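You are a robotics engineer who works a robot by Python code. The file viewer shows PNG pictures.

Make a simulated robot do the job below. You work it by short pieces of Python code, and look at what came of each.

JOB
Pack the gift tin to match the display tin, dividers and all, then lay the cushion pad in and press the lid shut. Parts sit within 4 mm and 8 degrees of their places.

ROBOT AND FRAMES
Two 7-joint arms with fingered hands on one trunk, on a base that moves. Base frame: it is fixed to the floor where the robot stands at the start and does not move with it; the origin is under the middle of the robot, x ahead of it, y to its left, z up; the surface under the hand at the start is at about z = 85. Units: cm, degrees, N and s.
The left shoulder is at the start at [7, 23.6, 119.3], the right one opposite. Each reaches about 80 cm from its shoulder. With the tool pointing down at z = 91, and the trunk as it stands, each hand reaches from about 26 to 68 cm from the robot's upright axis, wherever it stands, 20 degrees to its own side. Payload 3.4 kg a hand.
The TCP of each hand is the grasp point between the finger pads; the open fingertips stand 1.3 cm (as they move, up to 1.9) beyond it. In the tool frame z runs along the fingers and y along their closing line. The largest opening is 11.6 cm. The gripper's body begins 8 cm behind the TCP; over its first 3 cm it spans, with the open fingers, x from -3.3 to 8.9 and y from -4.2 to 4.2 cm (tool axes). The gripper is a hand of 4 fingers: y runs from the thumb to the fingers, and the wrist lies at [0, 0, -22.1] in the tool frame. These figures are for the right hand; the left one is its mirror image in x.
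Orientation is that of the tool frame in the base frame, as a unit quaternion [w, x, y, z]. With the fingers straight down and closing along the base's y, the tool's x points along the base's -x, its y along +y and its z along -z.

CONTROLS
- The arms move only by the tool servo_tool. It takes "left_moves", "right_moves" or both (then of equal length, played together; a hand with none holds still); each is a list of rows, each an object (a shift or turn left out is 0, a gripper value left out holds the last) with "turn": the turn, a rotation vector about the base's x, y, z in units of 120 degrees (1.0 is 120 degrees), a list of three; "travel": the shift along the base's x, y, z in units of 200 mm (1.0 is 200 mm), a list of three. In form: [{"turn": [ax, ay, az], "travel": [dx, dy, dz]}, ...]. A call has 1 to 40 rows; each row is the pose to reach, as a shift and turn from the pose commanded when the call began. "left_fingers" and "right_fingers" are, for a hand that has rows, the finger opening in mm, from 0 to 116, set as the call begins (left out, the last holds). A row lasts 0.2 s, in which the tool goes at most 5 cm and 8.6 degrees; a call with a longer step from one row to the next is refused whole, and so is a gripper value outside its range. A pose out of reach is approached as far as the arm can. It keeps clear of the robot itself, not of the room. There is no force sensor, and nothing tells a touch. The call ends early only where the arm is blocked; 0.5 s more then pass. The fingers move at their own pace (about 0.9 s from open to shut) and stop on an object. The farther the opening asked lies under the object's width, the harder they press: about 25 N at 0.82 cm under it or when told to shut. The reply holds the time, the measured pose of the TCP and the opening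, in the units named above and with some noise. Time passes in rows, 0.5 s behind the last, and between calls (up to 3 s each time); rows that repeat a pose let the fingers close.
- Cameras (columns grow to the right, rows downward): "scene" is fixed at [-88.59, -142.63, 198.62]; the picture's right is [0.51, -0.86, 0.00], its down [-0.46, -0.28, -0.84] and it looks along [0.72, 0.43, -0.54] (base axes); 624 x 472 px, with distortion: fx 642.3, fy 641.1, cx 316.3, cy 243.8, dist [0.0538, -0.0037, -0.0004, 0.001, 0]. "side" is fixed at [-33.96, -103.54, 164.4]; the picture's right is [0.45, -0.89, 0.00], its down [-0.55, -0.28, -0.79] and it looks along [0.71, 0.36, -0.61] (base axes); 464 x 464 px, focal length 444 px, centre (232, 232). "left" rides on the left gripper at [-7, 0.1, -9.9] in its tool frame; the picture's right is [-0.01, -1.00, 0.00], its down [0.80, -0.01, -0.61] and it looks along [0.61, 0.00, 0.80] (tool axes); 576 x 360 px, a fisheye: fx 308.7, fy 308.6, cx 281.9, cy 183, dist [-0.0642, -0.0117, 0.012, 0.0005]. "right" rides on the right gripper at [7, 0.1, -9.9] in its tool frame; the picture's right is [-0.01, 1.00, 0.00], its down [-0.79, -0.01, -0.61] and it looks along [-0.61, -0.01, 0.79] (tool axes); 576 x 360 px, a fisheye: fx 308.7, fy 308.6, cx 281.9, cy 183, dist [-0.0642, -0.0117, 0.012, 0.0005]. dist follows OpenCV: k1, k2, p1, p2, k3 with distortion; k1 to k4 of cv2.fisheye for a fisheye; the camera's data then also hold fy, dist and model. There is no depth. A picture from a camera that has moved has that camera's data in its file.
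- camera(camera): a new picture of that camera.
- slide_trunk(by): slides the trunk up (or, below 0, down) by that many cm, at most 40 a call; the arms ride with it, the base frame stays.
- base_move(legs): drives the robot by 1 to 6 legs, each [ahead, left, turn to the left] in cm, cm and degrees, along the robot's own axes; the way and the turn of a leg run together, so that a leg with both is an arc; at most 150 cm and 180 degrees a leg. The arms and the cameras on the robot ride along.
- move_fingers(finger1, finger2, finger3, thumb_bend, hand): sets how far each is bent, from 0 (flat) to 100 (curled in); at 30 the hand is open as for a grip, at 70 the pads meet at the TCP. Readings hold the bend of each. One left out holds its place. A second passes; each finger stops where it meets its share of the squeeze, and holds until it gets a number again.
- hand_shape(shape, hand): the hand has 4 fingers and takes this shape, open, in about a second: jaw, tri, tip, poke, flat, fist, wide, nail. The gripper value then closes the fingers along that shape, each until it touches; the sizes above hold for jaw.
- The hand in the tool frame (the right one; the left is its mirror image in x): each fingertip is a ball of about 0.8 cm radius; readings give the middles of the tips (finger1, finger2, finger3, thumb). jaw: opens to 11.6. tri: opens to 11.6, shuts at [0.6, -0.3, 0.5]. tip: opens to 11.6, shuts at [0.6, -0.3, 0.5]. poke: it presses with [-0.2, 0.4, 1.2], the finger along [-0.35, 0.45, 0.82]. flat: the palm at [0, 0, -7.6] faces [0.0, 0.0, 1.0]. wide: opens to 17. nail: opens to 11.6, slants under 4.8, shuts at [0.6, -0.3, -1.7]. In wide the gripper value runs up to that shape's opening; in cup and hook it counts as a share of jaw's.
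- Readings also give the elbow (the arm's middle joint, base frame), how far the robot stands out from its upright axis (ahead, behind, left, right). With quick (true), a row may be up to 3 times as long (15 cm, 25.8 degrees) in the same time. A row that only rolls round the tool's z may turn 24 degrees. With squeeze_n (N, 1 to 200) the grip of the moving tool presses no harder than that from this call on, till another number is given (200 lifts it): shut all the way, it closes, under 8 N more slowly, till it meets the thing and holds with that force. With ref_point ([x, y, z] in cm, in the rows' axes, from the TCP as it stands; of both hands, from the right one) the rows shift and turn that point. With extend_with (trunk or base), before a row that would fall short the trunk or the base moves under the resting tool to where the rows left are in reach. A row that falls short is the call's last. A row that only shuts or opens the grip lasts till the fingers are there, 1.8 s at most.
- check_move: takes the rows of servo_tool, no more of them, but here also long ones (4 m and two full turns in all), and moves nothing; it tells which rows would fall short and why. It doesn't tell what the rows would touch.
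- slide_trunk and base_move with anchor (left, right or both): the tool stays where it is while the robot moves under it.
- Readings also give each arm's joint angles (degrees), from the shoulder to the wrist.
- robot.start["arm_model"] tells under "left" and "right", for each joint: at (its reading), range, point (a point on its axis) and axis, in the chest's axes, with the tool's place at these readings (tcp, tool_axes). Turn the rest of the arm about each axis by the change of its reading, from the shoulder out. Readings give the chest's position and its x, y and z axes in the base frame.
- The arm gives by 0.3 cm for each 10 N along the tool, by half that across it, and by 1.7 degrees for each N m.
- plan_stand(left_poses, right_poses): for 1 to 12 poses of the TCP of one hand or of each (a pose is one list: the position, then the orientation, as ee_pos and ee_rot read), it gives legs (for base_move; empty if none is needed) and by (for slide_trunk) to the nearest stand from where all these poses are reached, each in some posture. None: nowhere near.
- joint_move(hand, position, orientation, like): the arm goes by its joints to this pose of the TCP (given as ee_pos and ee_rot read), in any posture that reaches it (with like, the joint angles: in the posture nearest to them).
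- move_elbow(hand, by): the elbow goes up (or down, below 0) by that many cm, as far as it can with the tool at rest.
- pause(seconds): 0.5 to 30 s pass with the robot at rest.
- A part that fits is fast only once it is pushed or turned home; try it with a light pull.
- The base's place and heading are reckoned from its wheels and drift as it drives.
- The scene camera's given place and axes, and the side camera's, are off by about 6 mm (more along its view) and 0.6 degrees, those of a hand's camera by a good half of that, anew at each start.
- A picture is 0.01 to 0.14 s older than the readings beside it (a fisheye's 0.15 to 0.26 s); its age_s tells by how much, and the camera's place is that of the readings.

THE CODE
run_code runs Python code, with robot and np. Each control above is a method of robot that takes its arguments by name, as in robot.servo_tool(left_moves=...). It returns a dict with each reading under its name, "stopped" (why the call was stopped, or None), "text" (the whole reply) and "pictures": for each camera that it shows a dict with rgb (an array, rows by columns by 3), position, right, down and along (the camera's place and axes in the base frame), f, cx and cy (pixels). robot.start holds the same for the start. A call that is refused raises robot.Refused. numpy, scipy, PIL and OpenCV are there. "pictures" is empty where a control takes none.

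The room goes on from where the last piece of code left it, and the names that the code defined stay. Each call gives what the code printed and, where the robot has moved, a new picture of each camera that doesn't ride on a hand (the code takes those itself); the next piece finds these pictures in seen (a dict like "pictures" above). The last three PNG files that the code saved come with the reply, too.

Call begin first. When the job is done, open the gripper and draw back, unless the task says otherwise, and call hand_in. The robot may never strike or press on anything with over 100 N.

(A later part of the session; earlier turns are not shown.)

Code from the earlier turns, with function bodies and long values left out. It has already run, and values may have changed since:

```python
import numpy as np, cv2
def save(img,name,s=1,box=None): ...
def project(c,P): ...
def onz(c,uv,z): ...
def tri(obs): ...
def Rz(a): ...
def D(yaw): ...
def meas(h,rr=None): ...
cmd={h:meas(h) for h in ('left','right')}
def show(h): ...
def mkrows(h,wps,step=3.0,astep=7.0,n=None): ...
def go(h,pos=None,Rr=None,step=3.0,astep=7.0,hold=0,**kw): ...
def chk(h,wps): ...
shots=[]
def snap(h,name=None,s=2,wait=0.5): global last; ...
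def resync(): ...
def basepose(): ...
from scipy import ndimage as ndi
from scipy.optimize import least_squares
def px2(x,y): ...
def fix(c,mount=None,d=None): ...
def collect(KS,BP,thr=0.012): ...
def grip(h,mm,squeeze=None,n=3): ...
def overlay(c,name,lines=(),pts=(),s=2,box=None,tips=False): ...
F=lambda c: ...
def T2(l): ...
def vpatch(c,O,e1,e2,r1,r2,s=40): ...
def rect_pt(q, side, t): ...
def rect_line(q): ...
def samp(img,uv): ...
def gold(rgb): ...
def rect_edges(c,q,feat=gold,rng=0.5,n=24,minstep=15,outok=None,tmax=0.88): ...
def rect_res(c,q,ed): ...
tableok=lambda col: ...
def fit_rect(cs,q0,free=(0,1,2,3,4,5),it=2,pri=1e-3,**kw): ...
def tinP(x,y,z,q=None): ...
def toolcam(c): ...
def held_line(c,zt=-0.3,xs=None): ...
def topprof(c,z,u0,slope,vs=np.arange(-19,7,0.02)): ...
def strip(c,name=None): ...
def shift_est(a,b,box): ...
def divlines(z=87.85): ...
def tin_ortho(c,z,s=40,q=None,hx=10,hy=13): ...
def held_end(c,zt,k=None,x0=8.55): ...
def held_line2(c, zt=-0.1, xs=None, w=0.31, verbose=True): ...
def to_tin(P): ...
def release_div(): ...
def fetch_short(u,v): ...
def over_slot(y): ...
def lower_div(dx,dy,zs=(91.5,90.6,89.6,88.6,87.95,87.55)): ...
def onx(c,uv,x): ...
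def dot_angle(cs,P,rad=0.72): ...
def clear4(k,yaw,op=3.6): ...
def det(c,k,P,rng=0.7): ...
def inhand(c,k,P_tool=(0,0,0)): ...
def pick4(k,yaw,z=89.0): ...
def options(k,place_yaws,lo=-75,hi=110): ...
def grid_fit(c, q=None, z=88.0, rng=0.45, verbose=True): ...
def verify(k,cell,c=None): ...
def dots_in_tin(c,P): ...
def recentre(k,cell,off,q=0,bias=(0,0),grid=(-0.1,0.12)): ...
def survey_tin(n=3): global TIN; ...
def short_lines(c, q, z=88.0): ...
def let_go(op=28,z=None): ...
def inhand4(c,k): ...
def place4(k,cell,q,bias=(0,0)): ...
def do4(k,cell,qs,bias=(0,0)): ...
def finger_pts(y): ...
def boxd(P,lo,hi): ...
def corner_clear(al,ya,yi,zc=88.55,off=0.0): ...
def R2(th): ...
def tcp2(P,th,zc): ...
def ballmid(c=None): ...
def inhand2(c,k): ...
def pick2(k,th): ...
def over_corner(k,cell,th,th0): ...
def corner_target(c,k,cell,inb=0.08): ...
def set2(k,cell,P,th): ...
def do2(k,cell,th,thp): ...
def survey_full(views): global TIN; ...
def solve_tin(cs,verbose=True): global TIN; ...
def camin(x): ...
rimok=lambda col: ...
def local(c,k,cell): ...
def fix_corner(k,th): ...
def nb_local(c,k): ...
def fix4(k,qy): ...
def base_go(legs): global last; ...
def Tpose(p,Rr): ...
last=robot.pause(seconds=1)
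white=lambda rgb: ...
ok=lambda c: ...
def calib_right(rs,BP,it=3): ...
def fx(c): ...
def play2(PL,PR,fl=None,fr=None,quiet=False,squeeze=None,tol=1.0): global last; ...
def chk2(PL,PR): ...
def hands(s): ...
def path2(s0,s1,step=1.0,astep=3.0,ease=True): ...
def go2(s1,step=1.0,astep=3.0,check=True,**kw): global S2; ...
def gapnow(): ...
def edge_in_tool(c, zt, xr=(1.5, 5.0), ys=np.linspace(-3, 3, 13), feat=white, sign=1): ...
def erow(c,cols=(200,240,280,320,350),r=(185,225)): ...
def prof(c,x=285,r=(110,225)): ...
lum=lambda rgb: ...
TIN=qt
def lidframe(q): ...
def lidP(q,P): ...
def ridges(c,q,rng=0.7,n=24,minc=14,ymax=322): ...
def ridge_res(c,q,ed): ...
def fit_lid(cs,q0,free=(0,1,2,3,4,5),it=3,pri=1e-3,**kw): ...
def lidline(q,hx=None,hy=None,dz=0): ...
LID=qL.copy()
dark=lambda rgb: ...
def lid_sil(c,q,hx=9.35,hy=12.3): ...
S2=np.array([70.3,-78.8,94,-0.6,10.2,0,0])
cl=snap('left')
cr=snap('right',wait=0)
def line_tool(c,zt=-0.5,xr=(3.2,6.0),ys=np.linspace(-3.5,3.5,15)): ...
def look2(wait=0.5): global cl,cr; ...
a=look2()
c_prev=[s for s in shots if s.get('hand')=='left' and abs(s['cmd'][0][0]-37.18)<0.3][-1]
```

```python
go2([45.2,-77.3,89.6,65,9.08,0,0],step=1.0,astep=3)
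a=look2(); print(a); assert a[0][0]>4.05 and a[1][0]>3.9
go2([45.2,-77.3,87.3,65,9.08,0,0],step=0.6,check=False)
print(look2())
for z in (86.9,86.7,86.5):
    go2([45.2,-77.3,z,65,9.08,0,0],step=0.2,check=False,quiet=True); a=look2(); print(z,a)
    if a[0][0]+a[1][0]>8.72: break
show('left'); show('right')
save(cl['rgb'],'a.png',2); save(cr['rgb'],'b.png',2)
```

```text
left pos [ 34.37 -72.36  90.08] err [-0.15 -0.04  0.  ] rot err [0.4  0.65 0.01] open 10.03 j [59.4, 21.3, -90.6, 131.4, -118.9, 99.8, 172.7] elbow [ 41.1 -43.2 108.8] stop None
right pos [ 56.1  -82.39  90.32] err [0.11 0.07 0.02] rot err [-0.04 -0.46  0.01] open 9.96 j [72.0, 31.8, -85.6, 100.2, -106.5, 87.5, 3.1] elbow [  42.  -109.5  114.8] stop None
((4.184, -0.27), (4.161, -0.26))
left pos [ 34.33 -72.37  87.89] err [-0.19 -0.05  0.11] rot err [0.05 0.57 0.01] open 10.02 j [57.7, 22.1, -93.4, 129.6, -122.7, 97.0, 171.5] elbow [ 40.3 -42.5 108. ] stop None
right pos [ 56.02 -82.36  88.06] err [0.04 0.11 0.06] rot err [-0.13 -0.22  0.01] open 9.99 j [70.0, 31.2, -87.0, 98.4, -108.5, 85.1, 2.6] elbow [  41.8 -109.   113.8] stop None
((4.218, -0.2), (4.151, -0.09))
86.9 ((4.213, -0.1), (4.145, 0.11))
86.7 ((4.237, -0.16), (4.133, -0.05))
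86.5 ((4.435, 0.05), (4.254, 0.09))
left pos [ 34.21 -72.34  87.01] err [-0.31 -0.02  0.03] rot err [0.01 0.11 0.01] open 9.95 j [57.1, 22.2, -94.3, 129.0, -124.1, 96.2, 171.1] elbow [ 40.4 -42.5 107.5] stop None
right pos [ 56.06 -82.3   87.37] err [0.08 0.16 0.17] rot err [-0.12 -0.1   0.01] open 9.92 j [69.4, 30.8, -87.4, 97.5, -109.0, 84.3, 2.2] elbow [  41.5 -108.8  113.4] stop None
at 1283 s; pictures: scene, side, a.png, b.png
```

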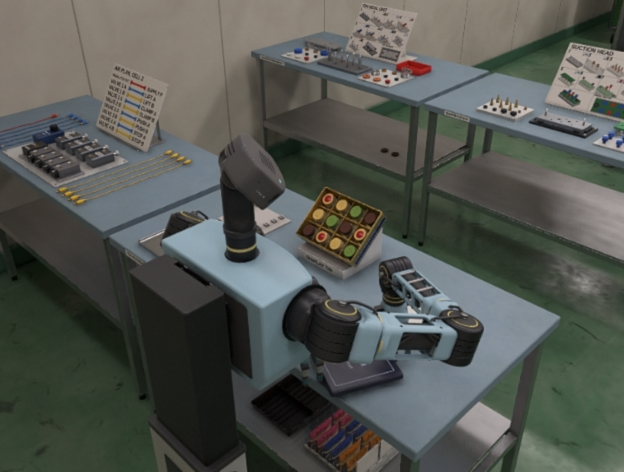

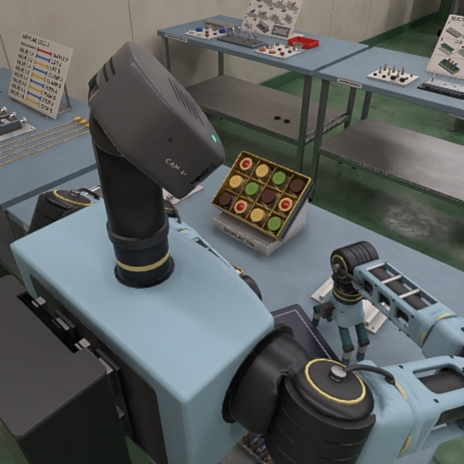

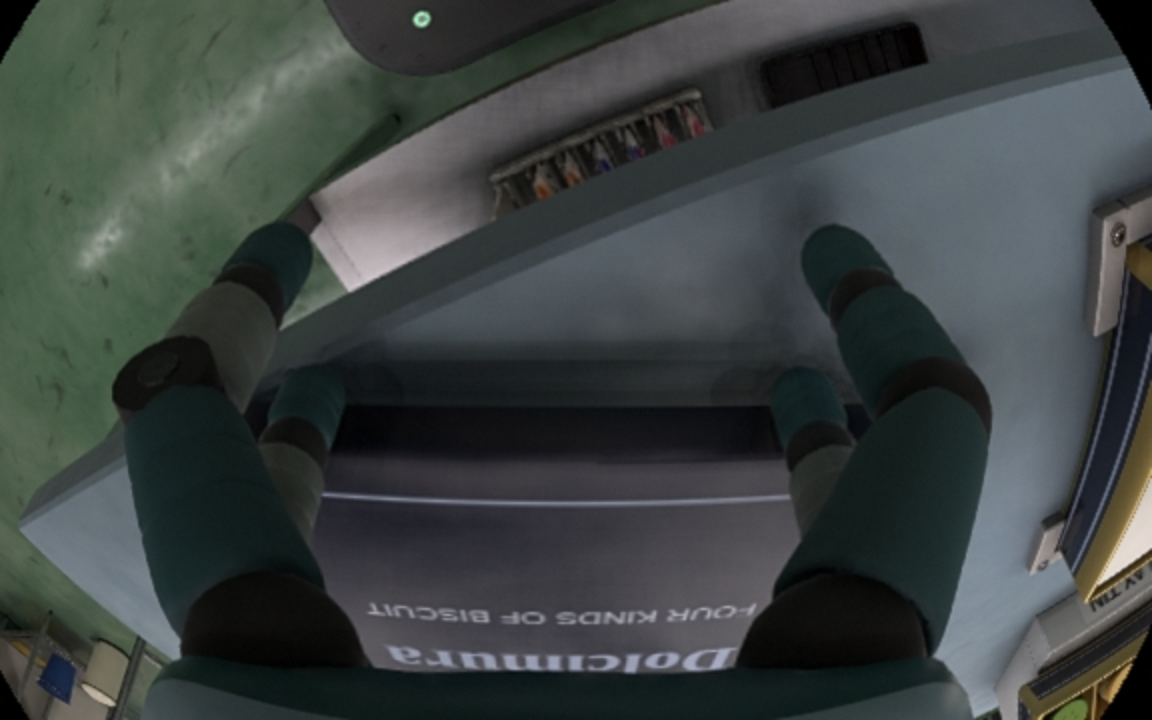

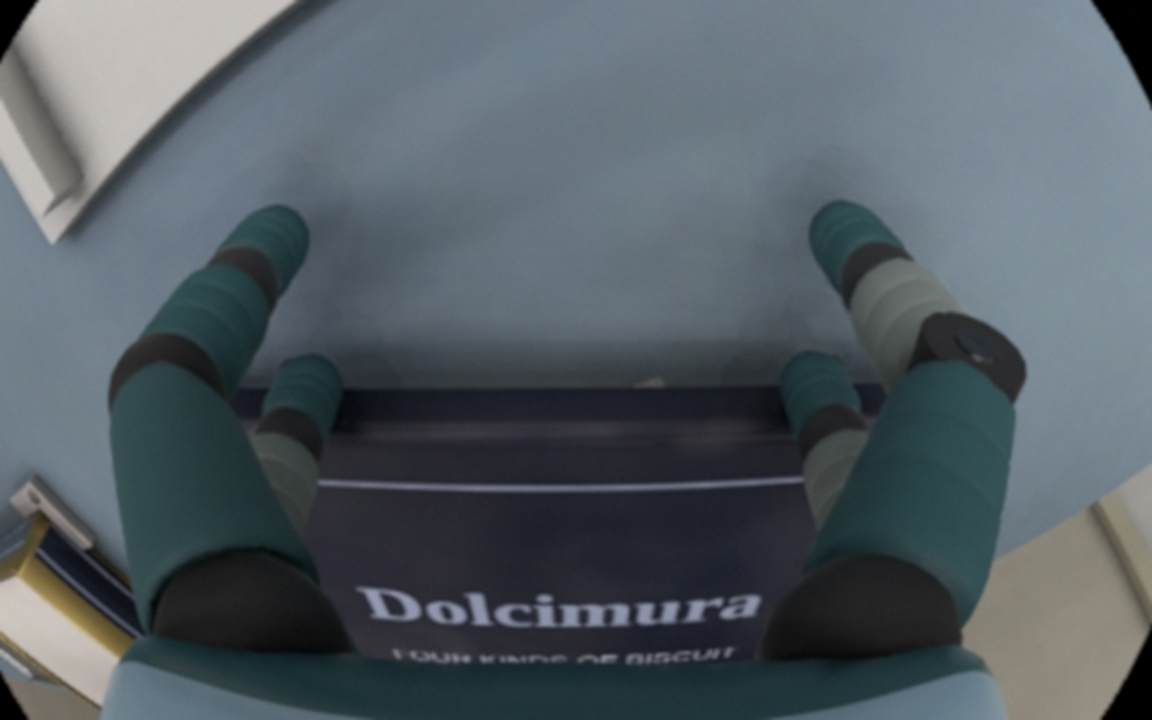

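```python
go2([45.2,-77.3,86.6,65,10.1,0,0],step=0.25)
print(look2())
go2([45.2,-77.3,89.5,65,10.1,0,0],step=1.2,quiet=True)
go2([52,-77.3,96,30,11,0,0],step=2.5,astep=5)
go2([52,-77.3,101,0,14,0,0],step=2.5,astep=5)
cl=snap('left'); cr=snap('right',wait=0)
q0=LID.copy(); q0[:3]=[45.2,-77.3,-25.0]
LID2,cnt,e=fit_lid([fx(cl),fx(cr)],q0,free=(0,1,2,5,6,7)); print(LID2,cnt,e)
overlay(fx(cl),'a.png',lines=[lidline(LID2)]); overlay(fx(cr),'b.png',lines=[lidline(LID2)])
```

```text
left pos [ 33.65 -71.91  87.1 ] err [ 0.05 -0.02  0.02] rot err [0.02 0.23 0.01] open 9.93 j [56.8, 22.7, -94.8, 130.4, -124.7, 96.5, 172.0] elbow [ 40.1 -42.2 107.7] stop None
right pos [ 56.66 -82.69  87.35] err [-0.25  0.2   0.05] rot err [ 0.1  -0.12  0.01] open 10.04 j [69.5, 30.8, -87.2, 96.0, -108.6, 84.1, 0.8] elbow [  41.8 -108.9  113.8] stop None
((5.132, 0.07), (5.143, 0.07))
left pos [ 45.17 -65.6   96.5 ] err [ 0.02 -0.17  0.02] rot err [0.15 0.06 0.11] open 9.93 j [69.8, 37.5, -77.8, 127.1, -103.1, 99.4, 117.0] elbow [ 40.8 -35.7 114.4] stop None
right pos [ 58.94 -89.21  96.68] err [-0.02  0.14 -0.02] rot err [ 0.03  0.36 -0.14] open 10.04 j [75.8, 41.1, -77.9, 100.5, -100.0, 94.6, 27.9] elbow [  40.1 -113.2  117.1] stop None
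left pos [ 51.98 -60.76 101.38] err [-0.02 -0.16 -0.1 ] rot err [0.16 0.02 0.05] open 9.93 j [76.5, 43.3, -72.4, 116.8, -95.3, 102.0, 71.5] elbow [ 39.6 -33.6 117.8] stop None
right pos [ 52.08 -94.   101.61] err [-0.03  0.18 -0.09] rot err [-0.13  0.39  0.05] open 10.04 j [76.5, 57.1, -71.5, 120.0, -92.6, 100.0, 61.5] elbow [  35.1 -118.8  118.8] stop None
[ 45.211 -77.329 -24.919   7.703  10.508  87.828  -0.242  -0.036] [[24, 24, 9, 21], [24, 24, 15, 18]] 0.021
at 1292 s; pictures: scene, side, a.png, b.png
```

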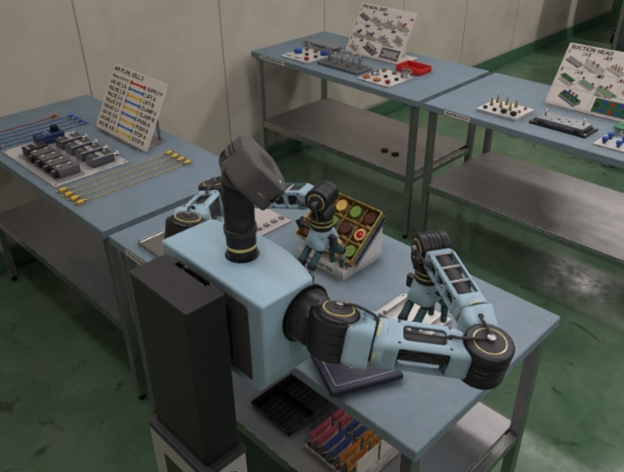

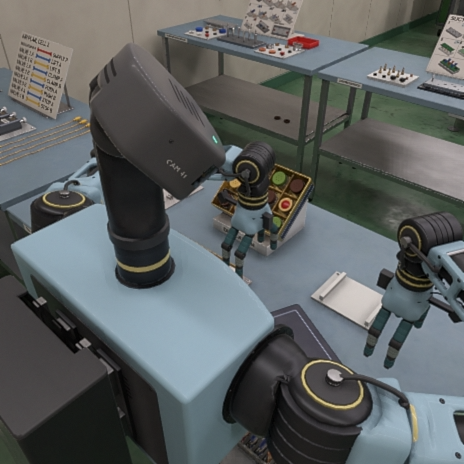

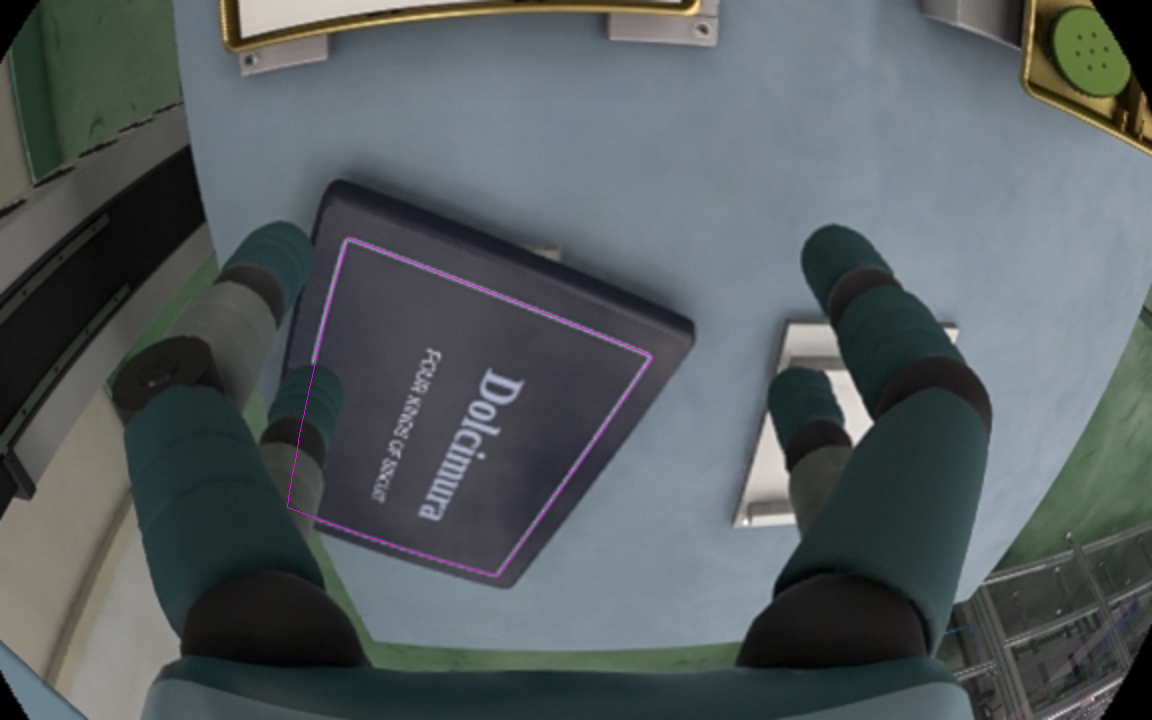

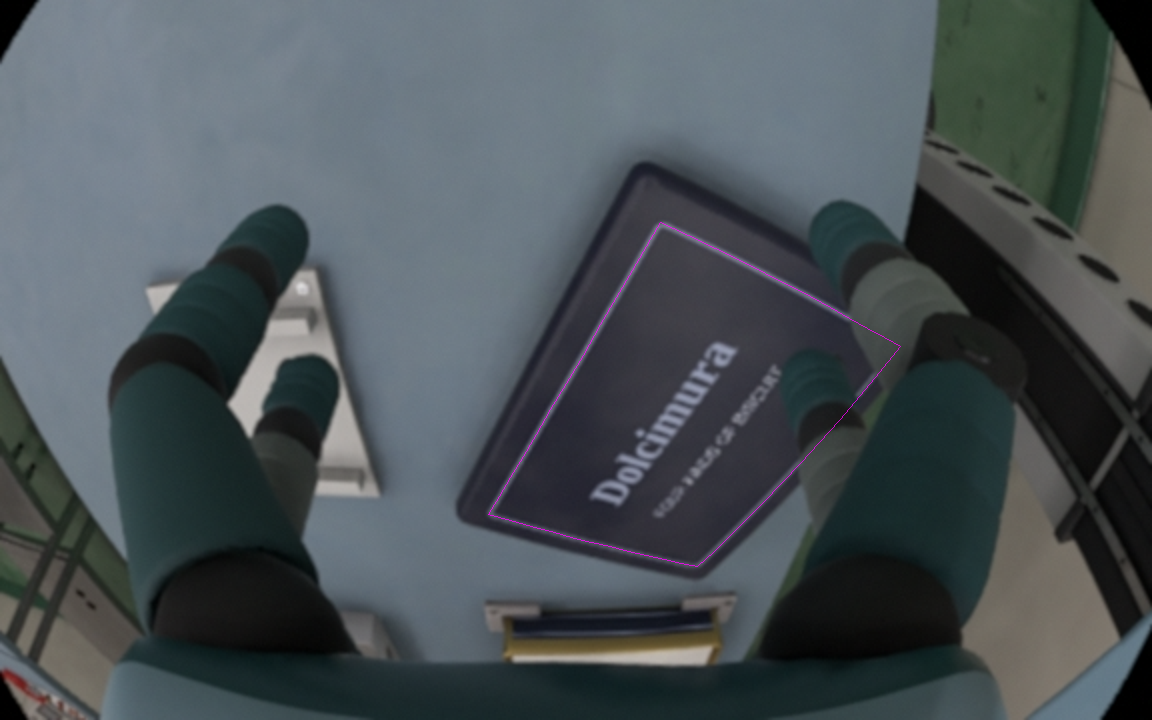

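```python
def base_shift(legs):
    global last
    b0=basepose(); m0={h:meas(h)[0] for h in cmd}
    last=robot.base_move(legs=legs); print('stopped',last['stopped']); last=robot.pause(seconds=1); b1=basepose(); print(b0,b1)
    dh=b1[1]-b0[1]; Rh=Rz(dh); c0=np.r_[b0[0],0]; c1=np.r_[b1[0],0]
    corr=np.mean([meas(h)[0]-(c1+Rh.apply(m0[h]-c0)) for h in cmd],0); corr[2]=0; print('corr',corr)
    for h in cmd: cmd[h]=(c1+Rh.apply(cmd[h][0]-c0)+corr*0.66,Rh*cmd[h][1])
base_shift([[-7.0,13.0,0]])
show('left'); show('right')
go('right',np.array((45,-98,102.)),D(80),fingers=116,quiet=True)
ct=[]; ll=[]
for p,Rr,lst in [((47,-68,102),D(80),ll),((50,-62,98),D(65),ll),((48,-48,102),D(90),ct),((51,-43,103),D(45),ct),((52,-43.4,103),D(0),ct),((48,-38,102),D(90),ct),((48,-32,98),D(90),ct)]:
    t=chk('left',[(np.array(p,float),Rr)])
    if not t.startswith('every'): print(t[:200]); continue
    go('left',np.array(p,float),Rr,fingers=116,quiet=True); lst.append(snap('left'))
show('left')
qt,cnt,e=fit_rect([fix(c) for c in ct],TIN,free=(0,1,2),outok=tableok,rng=1.0,it=3); print(qt,cnt,e)
qt2,cnt,e=fit_rect([fix(c) for c in ct],qt,outok=tableok,rng=0.5,it=2); print(qt2,cnt,e)
qp,cnt,e=fit_rect([fix(c) for c in ct],[qt[0],qt[1]-0.18,0.5,8.39,11.3,89.21],feat=lum,outok=lambda c:True,rng=0.6,it=3); print(qp,cnt,e)
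LID3,cnt,e=fit_lid([fx(c) for c in ll],LID2*[1,1,1,1,1,1,0,0],free=(0,1,2,5)); print(LID3,cnt,e)
overlay(fix(ct[2]),'a.png',lines=[rect_line(qt)])
```

```text
stopped None
(array([ 11.15, -74.06]), -0.09999999999999964) (array([  4.24, -61.28]), 0.09999999999999964)
corr [0.037 0.069 0.   ]
left pos [ 45.12 -47.71 101.36] err [ 0.06 -0.07 -0.12] rot err [ 0.09 -0.07 -0.15] open 9.93 j [76.5, 43.5, -72.3, 117.1, -95.4, 101.8, 71.6] elbow [ 32.5 -20.5 117.6] stop None
right pos [ 45.23 -81.08 101.77] err [-0.07  0.14  0.07] rot err [-0.27  0.21 -0.06] open 10.04 j [76.5, 57.1, -71.5, 120.0, -92.8, 100.1, 61.4] elbow [  27.8 -106.1  118.7] stop None
left pos [ 48.05 -32.16  97.97] err [ 0.05 -0.16 -0.03] rot err [ 0.09 -0.07 -0.11] open 11.52 j [74.6, 67.5, -76.0, 112.6, -95.8, 91.9, 44.1] elbow [ 23.9 -12.9 119.1] stop None
[ 47.876 -43.075   0.859   9.08   12.     89.64 ] [[14, 0, 14, 24], [9, 8, 20, 24], [16, 24, 24, 24], [24, 0, 24, 24], [24, 0, 24, 16]] 0.06055861459273082
[ 47.876 -43.057   0.819   9.037  11.862  89.767] [[14, 0, 14, 24], [10, 9, 21, 24], [16, 24, 24, 24], [24, 0, 24, 24], [24, 0, 24, 16]] 0.03734767385889004
[ 47.928 -43.206   0.62    8.388  11.253  89.313] [[14, 0, 14, 24], [15, 14, 24, 24], [24, 24, 24, 24], [24, 8, 24, 24], [24, 24, 24, 24]] 0.04995139245688485
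[ 45.162 -77.293 -24.815   7.703  10.508  87.728  -0.     -0.   ] [[24, 24, 24, 24], [24, 24, 24, 24]] 0.03
at 1315 s; pictures: scene, side, a.png
```

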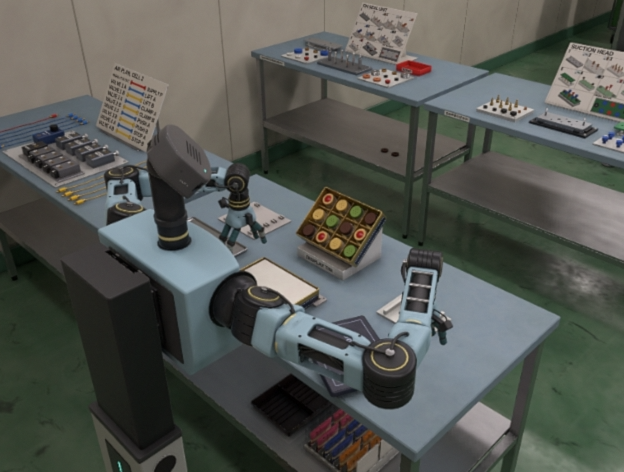

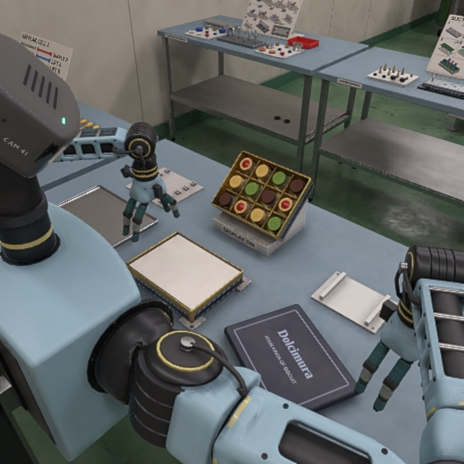

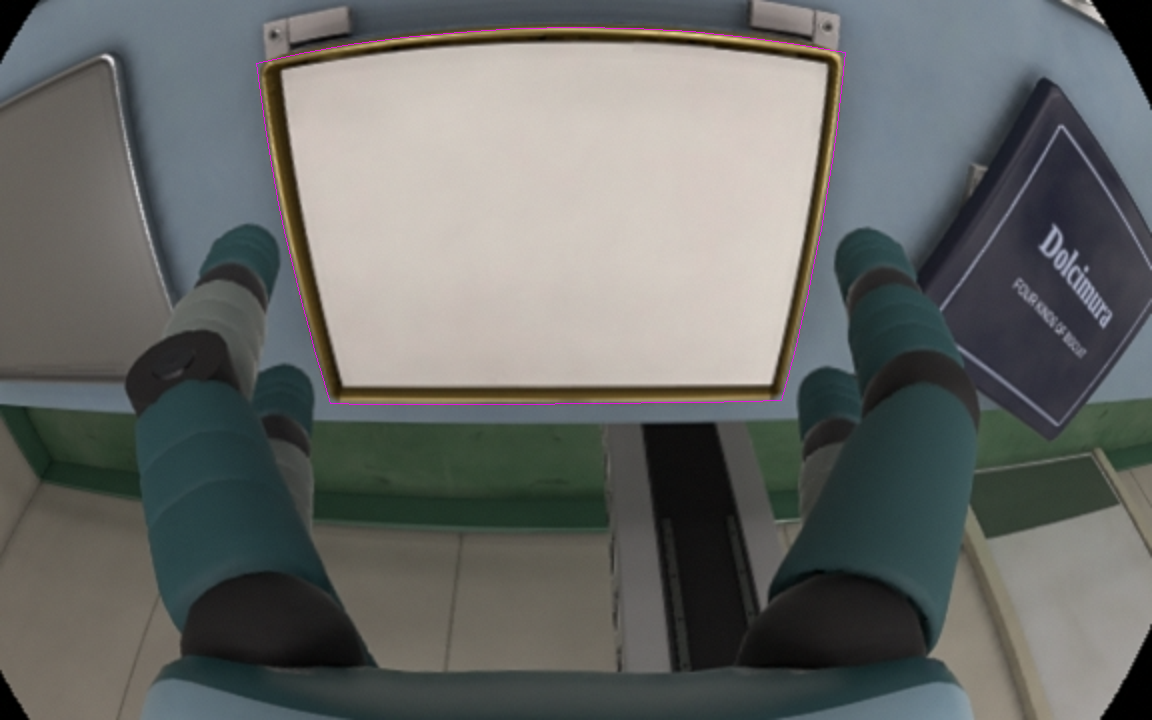

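```python
TIN=np.array([47.88,-43.07,0.75,9.06,11.95,89.68]); LID=LID3.copy(); LIDTEX=ll[0]; CT=ct
go('right',np.array((46,-75,102.)),D(90),fingers=84,quiet=True)
S2=np.array([TIN[0],TIN[1],97,TIN[2],12.45,0,0])
L,Rr_=hands(S2); play2(mkrows('left',[L],n=7),mkrows('right',[Rr_],n=7),fl=84)
REF={}
for z in (97,94,91.5):
    go2([TIN[0],TIN[1],z,TIN[2],12.45,0,0],step=1.5,quiet=True); cl=snap('left'); cr=snap('right',wait=0); REF[z]=(cl,cr)
    for c in (cl,cr):
        print(z,c['hand'],fit_rect([fx(c)],TIN,free=(0,2),outok=tableok,rng=0.6)[:2],fit_rect([fx(c)],qp,free=(0,1,2),feat=lum,outok=lambda c:c[0]>c[2]+3 or c.sum()<60,rng=0.5,pri=0.02)[:2])
show('left');show('right')
overlay(fx(cl),'a.png',lines=[rect_line(TIN)]); overlay(fx(cr),'b.png',lines=[rect_line(TIN)]); overlay(fx(REF[94][0]),'c.png',lines=[rect_line(TIN)])
```

```text
left pos [ 47.56 -28.11  97.53] err [-0.13 -0.19  0.05] rot err [ 0.09 -0.07 -0.54] open 8.19 j [73.4, 73.3, -75.3, 111.7, -95.2, 90.5, 38.1] elbow [ 21.7 -11.8 119.5] stop None
right pos [ 48.04 -58.19  97.5 ] err [-0.15  0.21 -0.2 ] rot err [-0.2   0.3  -0.29] open 8.34 j [77.8, 11.3, -80.2, 89.8, -102.1, 97.3, 76.2] elbow [ 38.2 -86.9 116.8] stop None
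97 left (array([ 47.96, -43.07,   0.97,   9.06,  11.95,  89.68]), [[16, 0, 17, 4]]) (array([ 48.019, -43.203,   0.914,   8.388,  11.253,  89.313]), [[18, 24, 19, 24]])
97 right (array([ 47.881, -43.07 ,   0.889,   9.06 ,  11.95 ,  89.68 ]), [[19, 0, 18, 0]]) (array([ 47.955, -43.057,   0.675,   8.388,  11.253,  89.313]), [[19, 24, 19, 24]])
94 left (array([ 47.919, -43.07 ,   1.033,   9.06 ,  11.95 ,  89.68 ]), [[14, 0, 15, 0]]) (array([ 47.979, -43.073,   0.92 ,   8.388,  11.253,  89.313]), [[19, 24, 20, 0]])
94 right (array([ 47.817, -43.07 ,   0.893,   9.06 ,  11.95 ,  89.68 ]), [[17, 0, 16, 0]]) (array([ 47.89 , -43.35 ,   0.614,   8.388,  11.253,  89.313]), [[20, 0, 19, 24]])
91.5 left (array([ 47.962, -43.07 ,   0.995,   9.06 ,  11.95 ,  89.68 ]), [[1, 0, 8, 0]]) (array([ 48.039, -43.14 ,   0.919,   8.388,  11.253,  89.313]), [[14, 18, 13, 0]])
91.5 right (array([ 47.847, -43.07 ,   0.965,   9.06 ,  11.95 ,  89.68 ]), [[12, 0, 4, 0]]) (array([ 47.951, -43.39 ,   0.688,   8.388,  11.253,  89.313]), [[14, 0, 14, 18]])
left pos [ 47.73 -27.99  91.97] err [ 0.05 -0.07 -0.01] rot err [ 0.18 -0.14 -0.29] open 8.19 j [67.6, 72.0, -78.3, 109.8, -100.0, 83.2, 38.0] elbow [ 21.9 -11.9 118.6] stop None
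right pos [ 48.16 -58.18  92.1 ] err [-0.03  0.22 -0.1 ] rot err [-0.2   0.3  -0.29] open 8.34 j [73.3, 11.3, -84.3, 87.8, -106.4, 91.8, 75.1] elbow [ 37.7 -87.  114.5] stop None
at 1324 s; pictures: scene, side, a.png, b.png, c.png
```

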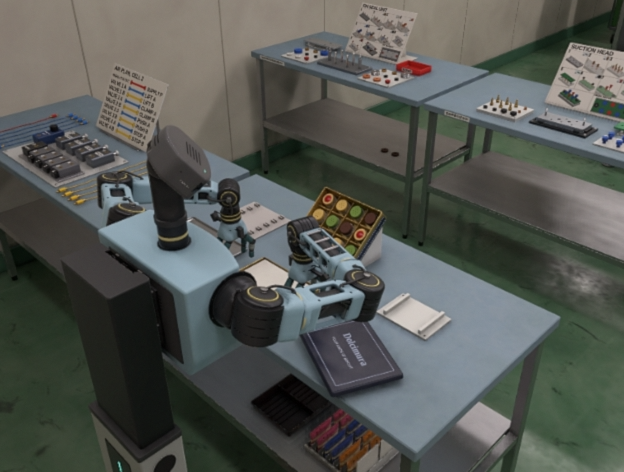

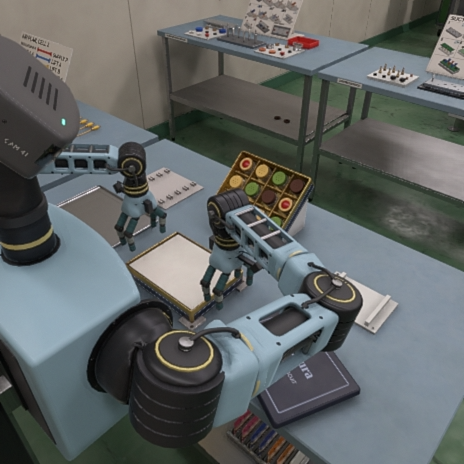

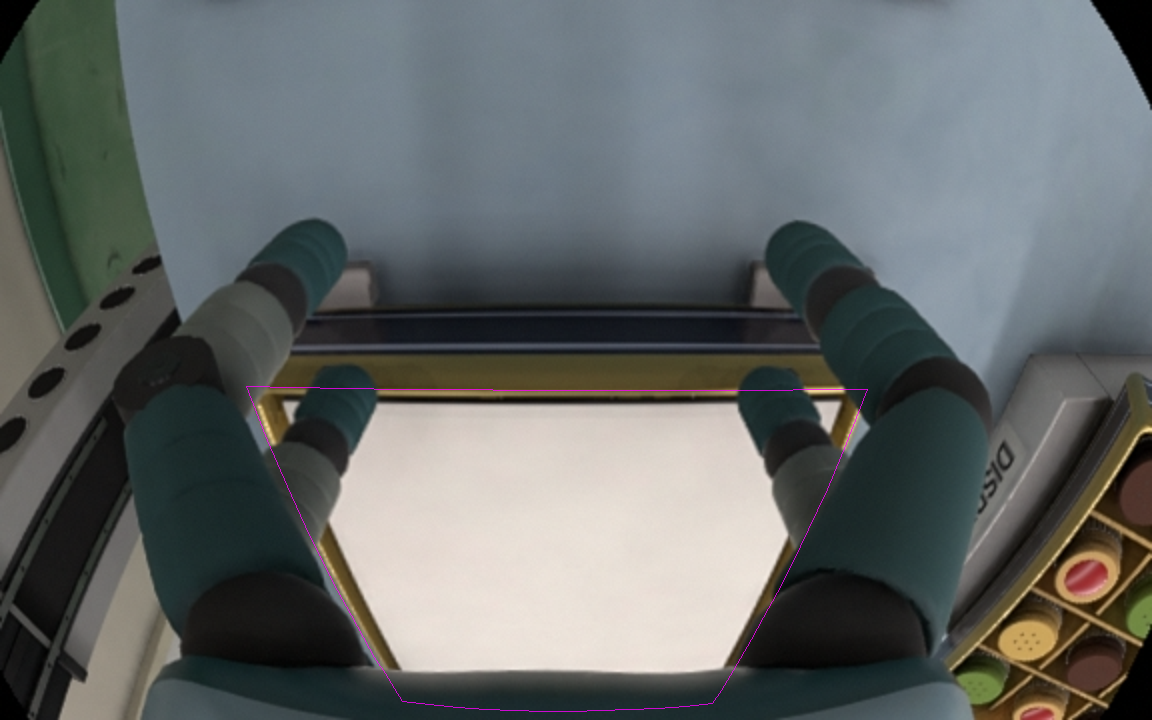

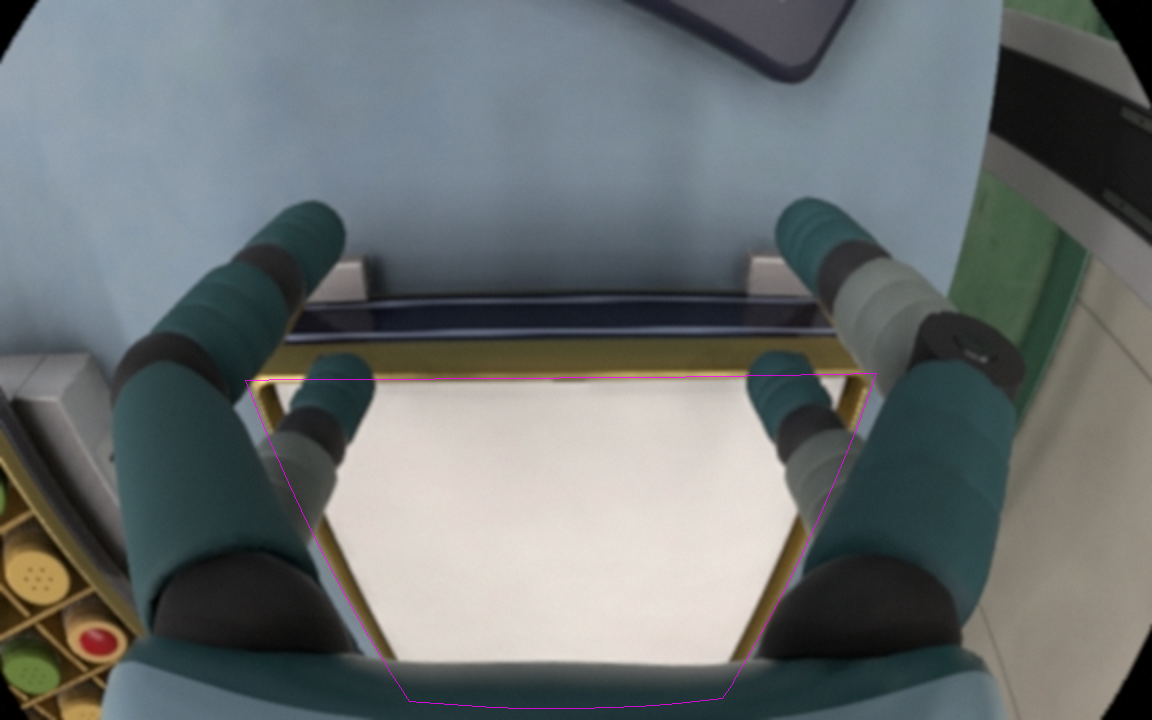

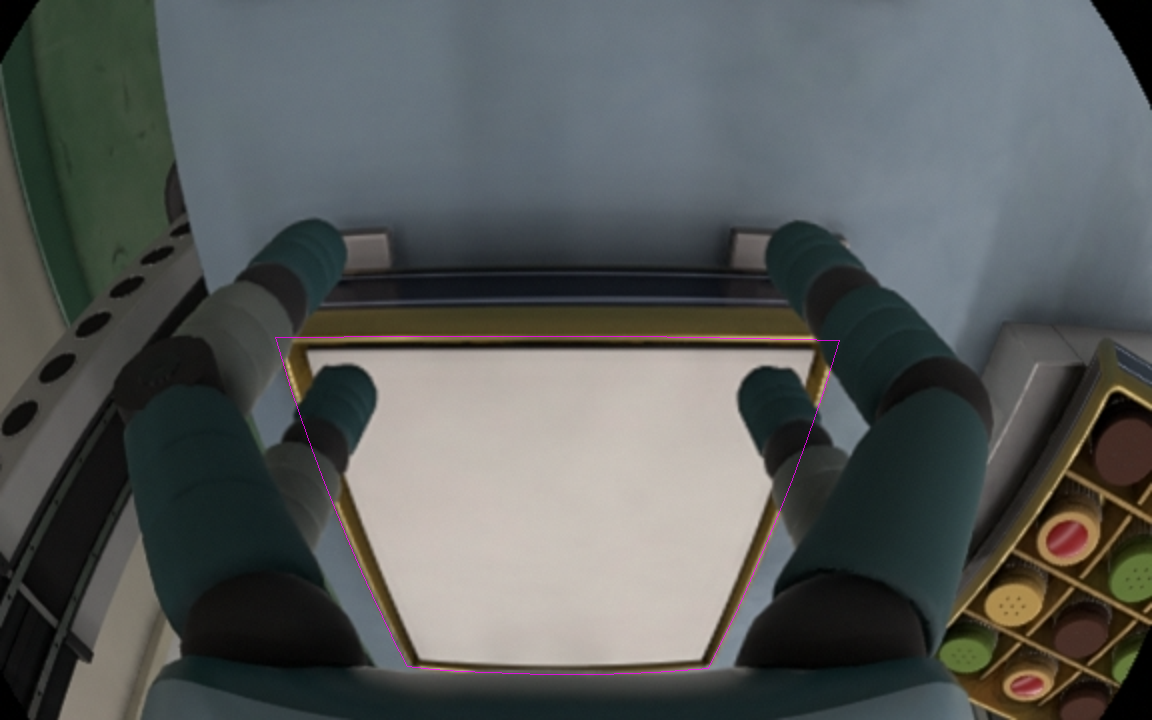

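```python
go2([TIN[0],TIN[1],95,TIN[2],13.1,0,0],step=2,quiet=True)
go2([LID[0],LID[1],95,LID[2],13.1,0,0],step=2.5,astep=5)
LR={}
for z in (95,91):
    go2([LID[0],LID[1],z,LID[2],13.1,0,0],step=2,quiet=True); cl=snap('left'); cr=snap('right',wait=0); LR[z]=(cl,cr)
    for c in (cl,cr): print(z,c['hand'],fit_lid([fx(c)],LID,free=(0,1,2,5),pri=0.01))
overlay(fx(cl),'a.png',lines=[lidline(LID)]); overlay(fx(cr),'b.png',lines=[lidline(LID)])
print(chk2(*path2(S2,[LID[0],LID[1],86.7,LID[2],12.0,0,0])))
```

```text
left pos [ 51.88 -63.11  95.56] err [ 0.09 -0.16  0.08] rot err [ 0.    0.   -0.03] open 8.19 j [78.9, 9.5, -83.8, 79.9, -101.7, 92.2, 44.6] elbow [ 38.4 -35.6 117.1] stop None
right pos [ 38.52 -91.83  95.68] err [-0.12 -0.01 -0.02] rot err [ 0.03  0.32 -0.03] open 8.34 j [65.6, 86.6, -74.0, 132.9, -96.5, 85.0, 71.2] elbow [  15.5 -111.5  121.2] stop None
95 left (array([ 45.28 , -77.313, -24.855,   7.703,  10.508,  87.703,  -0.   ,  -0.   ]), [[19, 24, 20, 24]], 0.01)
95 right (array([ 45.303, -77.348, -24.958,   7.703,  10.508,  87.677,  -0.   ,  -0.   ]), [[20, 24, 20, 24]], 0.01)
91 left (array([ 45.343, -77.403, -24.906,   7.703,  10.508,  87.729,  -0.   ,  -0.   ]), [[15, 18, 16, 0]], 0.002)
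91 right (array([ 45.362, -77.448, -25.055,   7.703,  10.508,  87.688,  -0.   ,  -0.   ]), [[16, 0, 17, 18]], 0.01)
every row is in reach
at 1333 s; pictures: scene, side, a.png, b.png
```

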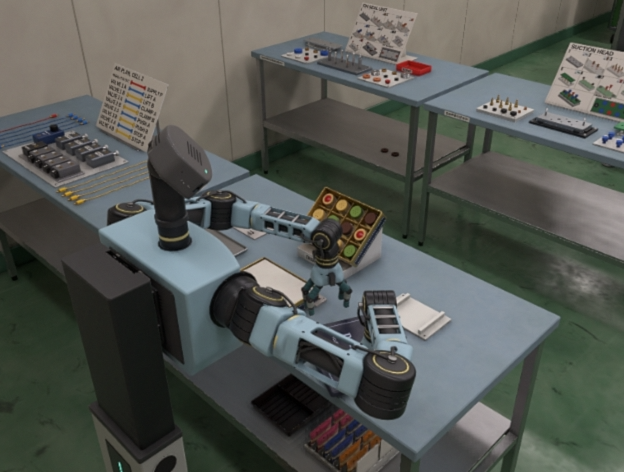

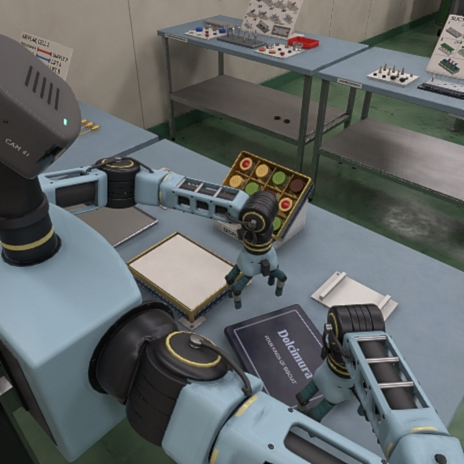

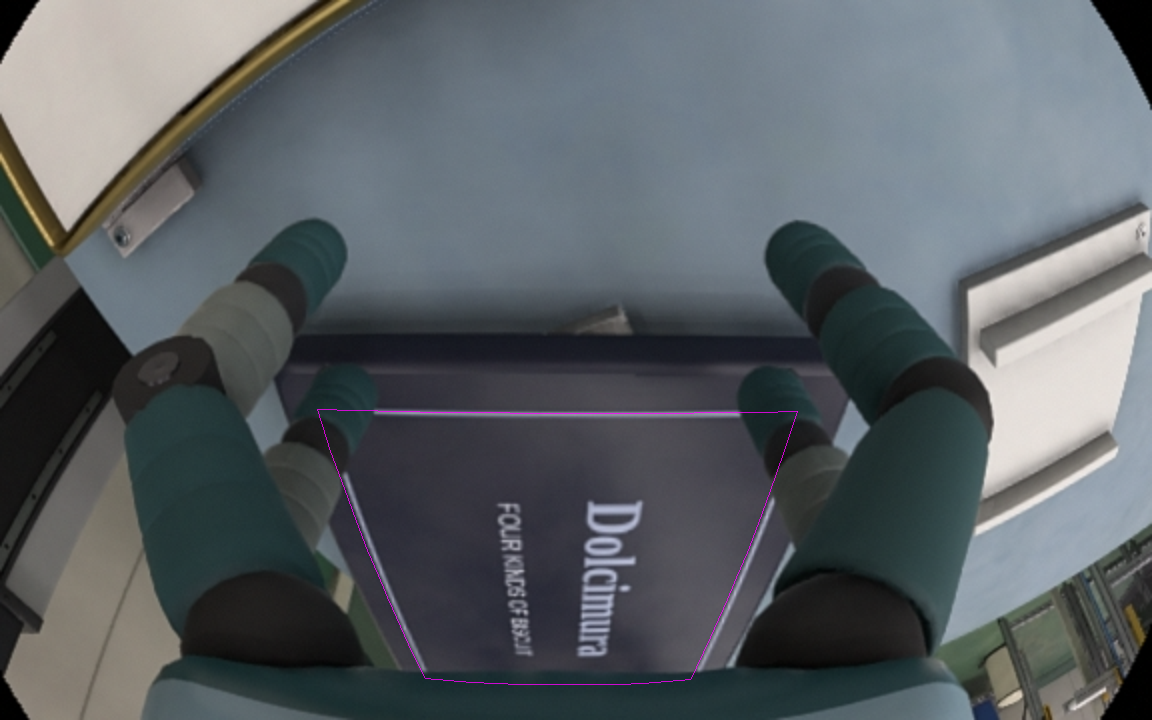

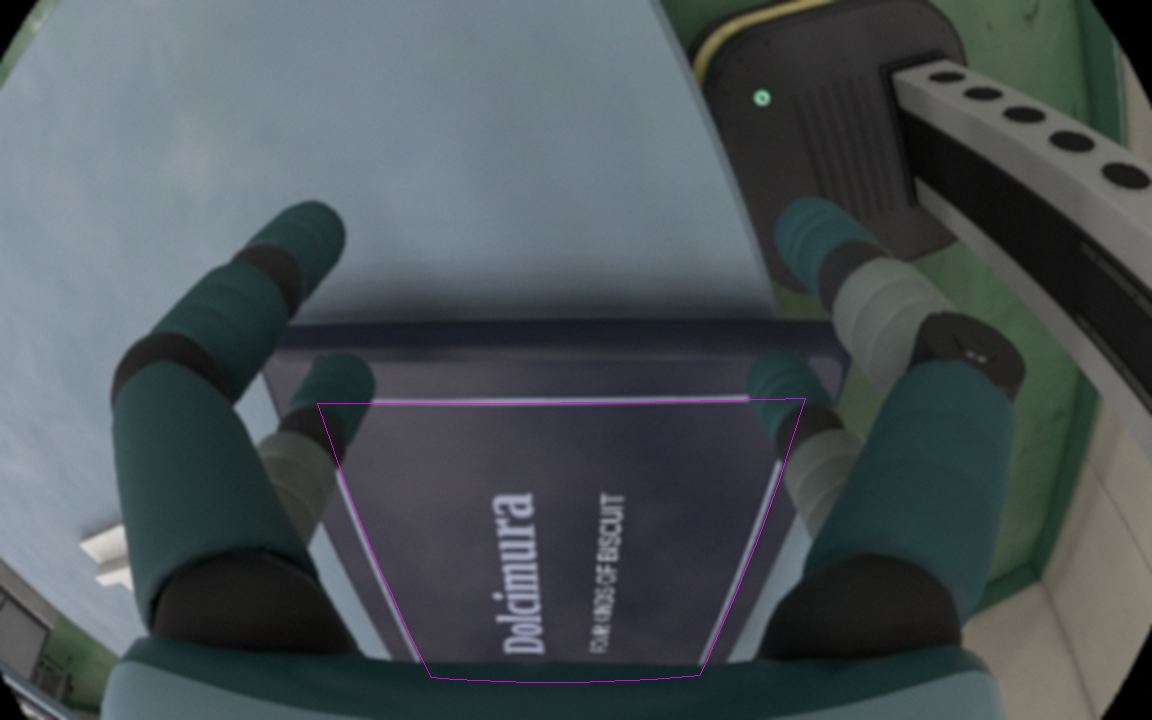

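```python
LID[:3]=[45.35,-77.42,-24.95]; LID[5]=87.71
TEX={}
for c in LR[91]:
    cf=fx(c); q,_,_=fit_lid([cf],LID,free=(0,1,2,5),pri=0.01); sg=1 if c['hand']=='left' else -1
    X,Y=np.meshgrid(np.arange(-3.8,3.8,0.05),sg*np.arange(1.5,7.5,0.08)); P=np.stack([X.ravel(),Y.ravel(),0*X.ravel()],1)
    TEX[c['hand']]=(P,samp(ndi.spline_filter(c['rgb'][...,2].astype(float)),project(cf,lidP(q,P))).reshape(X.shape))
def hp(a): a=ndi.gaussian_filter(a,2)-ndi.gaussian_filter(a,12); return (a-a.mean())/a.std()
def lid_inhand(c,q0,free=(0,1,2,5)):
    cf=fx(c); P,T=TEX[c['hand']]; T=hp(T); img=ndi.spline_filter(c['rgb'][...,2].astype(float)); q=np.array(q0,float); free=list(free)
    ed=[e for e in ridges(cf,q,rng=0.9)]
    def res(x):
        qq=q.copy(); qq[free]=x
        I=hp(samp(img,project(cf,lidP(qq,P))).reshape(T.shape)); return np.r_[((I-T)[::2,::2]).ravel()*0.05,ridge_res(cf,qq,ed)/0.1,(x-q[free])*0.05]
    f=least_squares(res,q[free],diff_step=None,x_scale=0.1); qq=q.copy(); qq[free]=f.x
    I=hp(samp(img,project(cf,lidP(qq,P))).reshape(T.shape))
    return qq,round(float((I*T).mean()),2),len(ed)
def lidnom(): return np.array([S2[0],S2[1],S2[3],7.703,10.508,S2[2]+0.96,0,0])
go2([LID[0],LID[1],86.75,LID[2],13.1,0,0],step=1.2)
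print(look2())
for c in (cl,cr): print(lid_inhand(c,lidnom()))
for g in (12.7,12.5,12.35,12.2,12.0):
    go2([LID[0],LID[1],86.75,LID[2],g,0,0],step=0.1,check=False,quiet=True); a=look2(); print(g,a,round(a[0][0]+a[1][0],2))
go2([LID[0],LID[1],87.9,LID[2],12.0,0,0],step=0.3,check=False)
print(look2(1.0))
for c in (cl,cr): print(lid_inhand(c,lidnom()))
save(cl['rgb'],'a.png',2); save(cr['rgb'],'b.png',2)
```

```text
left pos [ 51.95 -63.17  87.14] err [-0.07 -0.07 -0.09] rot err [ 0.16 -0.01  0.  ] open 8.19 j [72.0, 7.5, -89.1, 73.7, -106.9, 83.6, 42.1] elbow [ 37.5 -35.9 113.8] stop None
right pos [ 38.75 -91.87  87.44] err [-0.05  0.06 -0.01] rot err [0.04 0.48 0.11] open 8.34 j [56.4, 82.2, -80.5, 127.4, -108.2, 74.2, 72.1] elbow [  17.  -111.2  118.9] stop None
((5.265, 0.05), (5.176, -0.2))
(array([ 45.288, -77.326, -24.994,   7.703,  10.508,  87.756,   0.   ,   0.   ]), 0.99, 20)
(array([ 45.375, -77.458, -24.96 ,   7.703,  10.508,  87.662,   0.   ,   0.   ]), 0.98, 20)
12.7 ((4.831, -0.05), (4.813, -0.18)) 9.64
12.5 ((4.706, -0.13), (4.679, -0.16)) 9.39
12.35 ((4.627, -0.08), (4.373, -0.14)) 9.0
12.2 ((4.525, -0.11), (4.299, -0.15)) 8.82
12.0 ((4.483, -0.23), (4.234, -0.45)) 8.72
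left pos [ 51.63 -63.97  88.33] err [ 0.08  0.13 -0.05] rot err [ 0.24 -0.1   0.16] open 8.25 j [72.9, 6.5, -88.7, 74.2, -106.5, 85.0, 43.5] elbow [ 37.4 -36.9 114.1] stop None
right pos [ 39.05 -90.97  88.57] err [-0.21 -0.04 -0.03] rot err [-0.03  0.57  0.  ] open 8.38 j [57.3, 80.8, -79.1, 127.8, -107.3, 76.8, 73.4] elbow [  17.9 -111.1  118.9] stop None
((4.43, 0.0), (4.24, -0.25))
(array([ 45.121, -77.539, -24.953,   7.703,  10.508,  88.907,   0.   ,   0.   ]), 0.99, 18)
(array([ 45.312, -77.385, -24.91 ,   7.703,  10.508,  88.913,   0.   ,   0.   ]), 0.99, 18)
at 1345 s; pictures: scene, side, a.png, b.png
```

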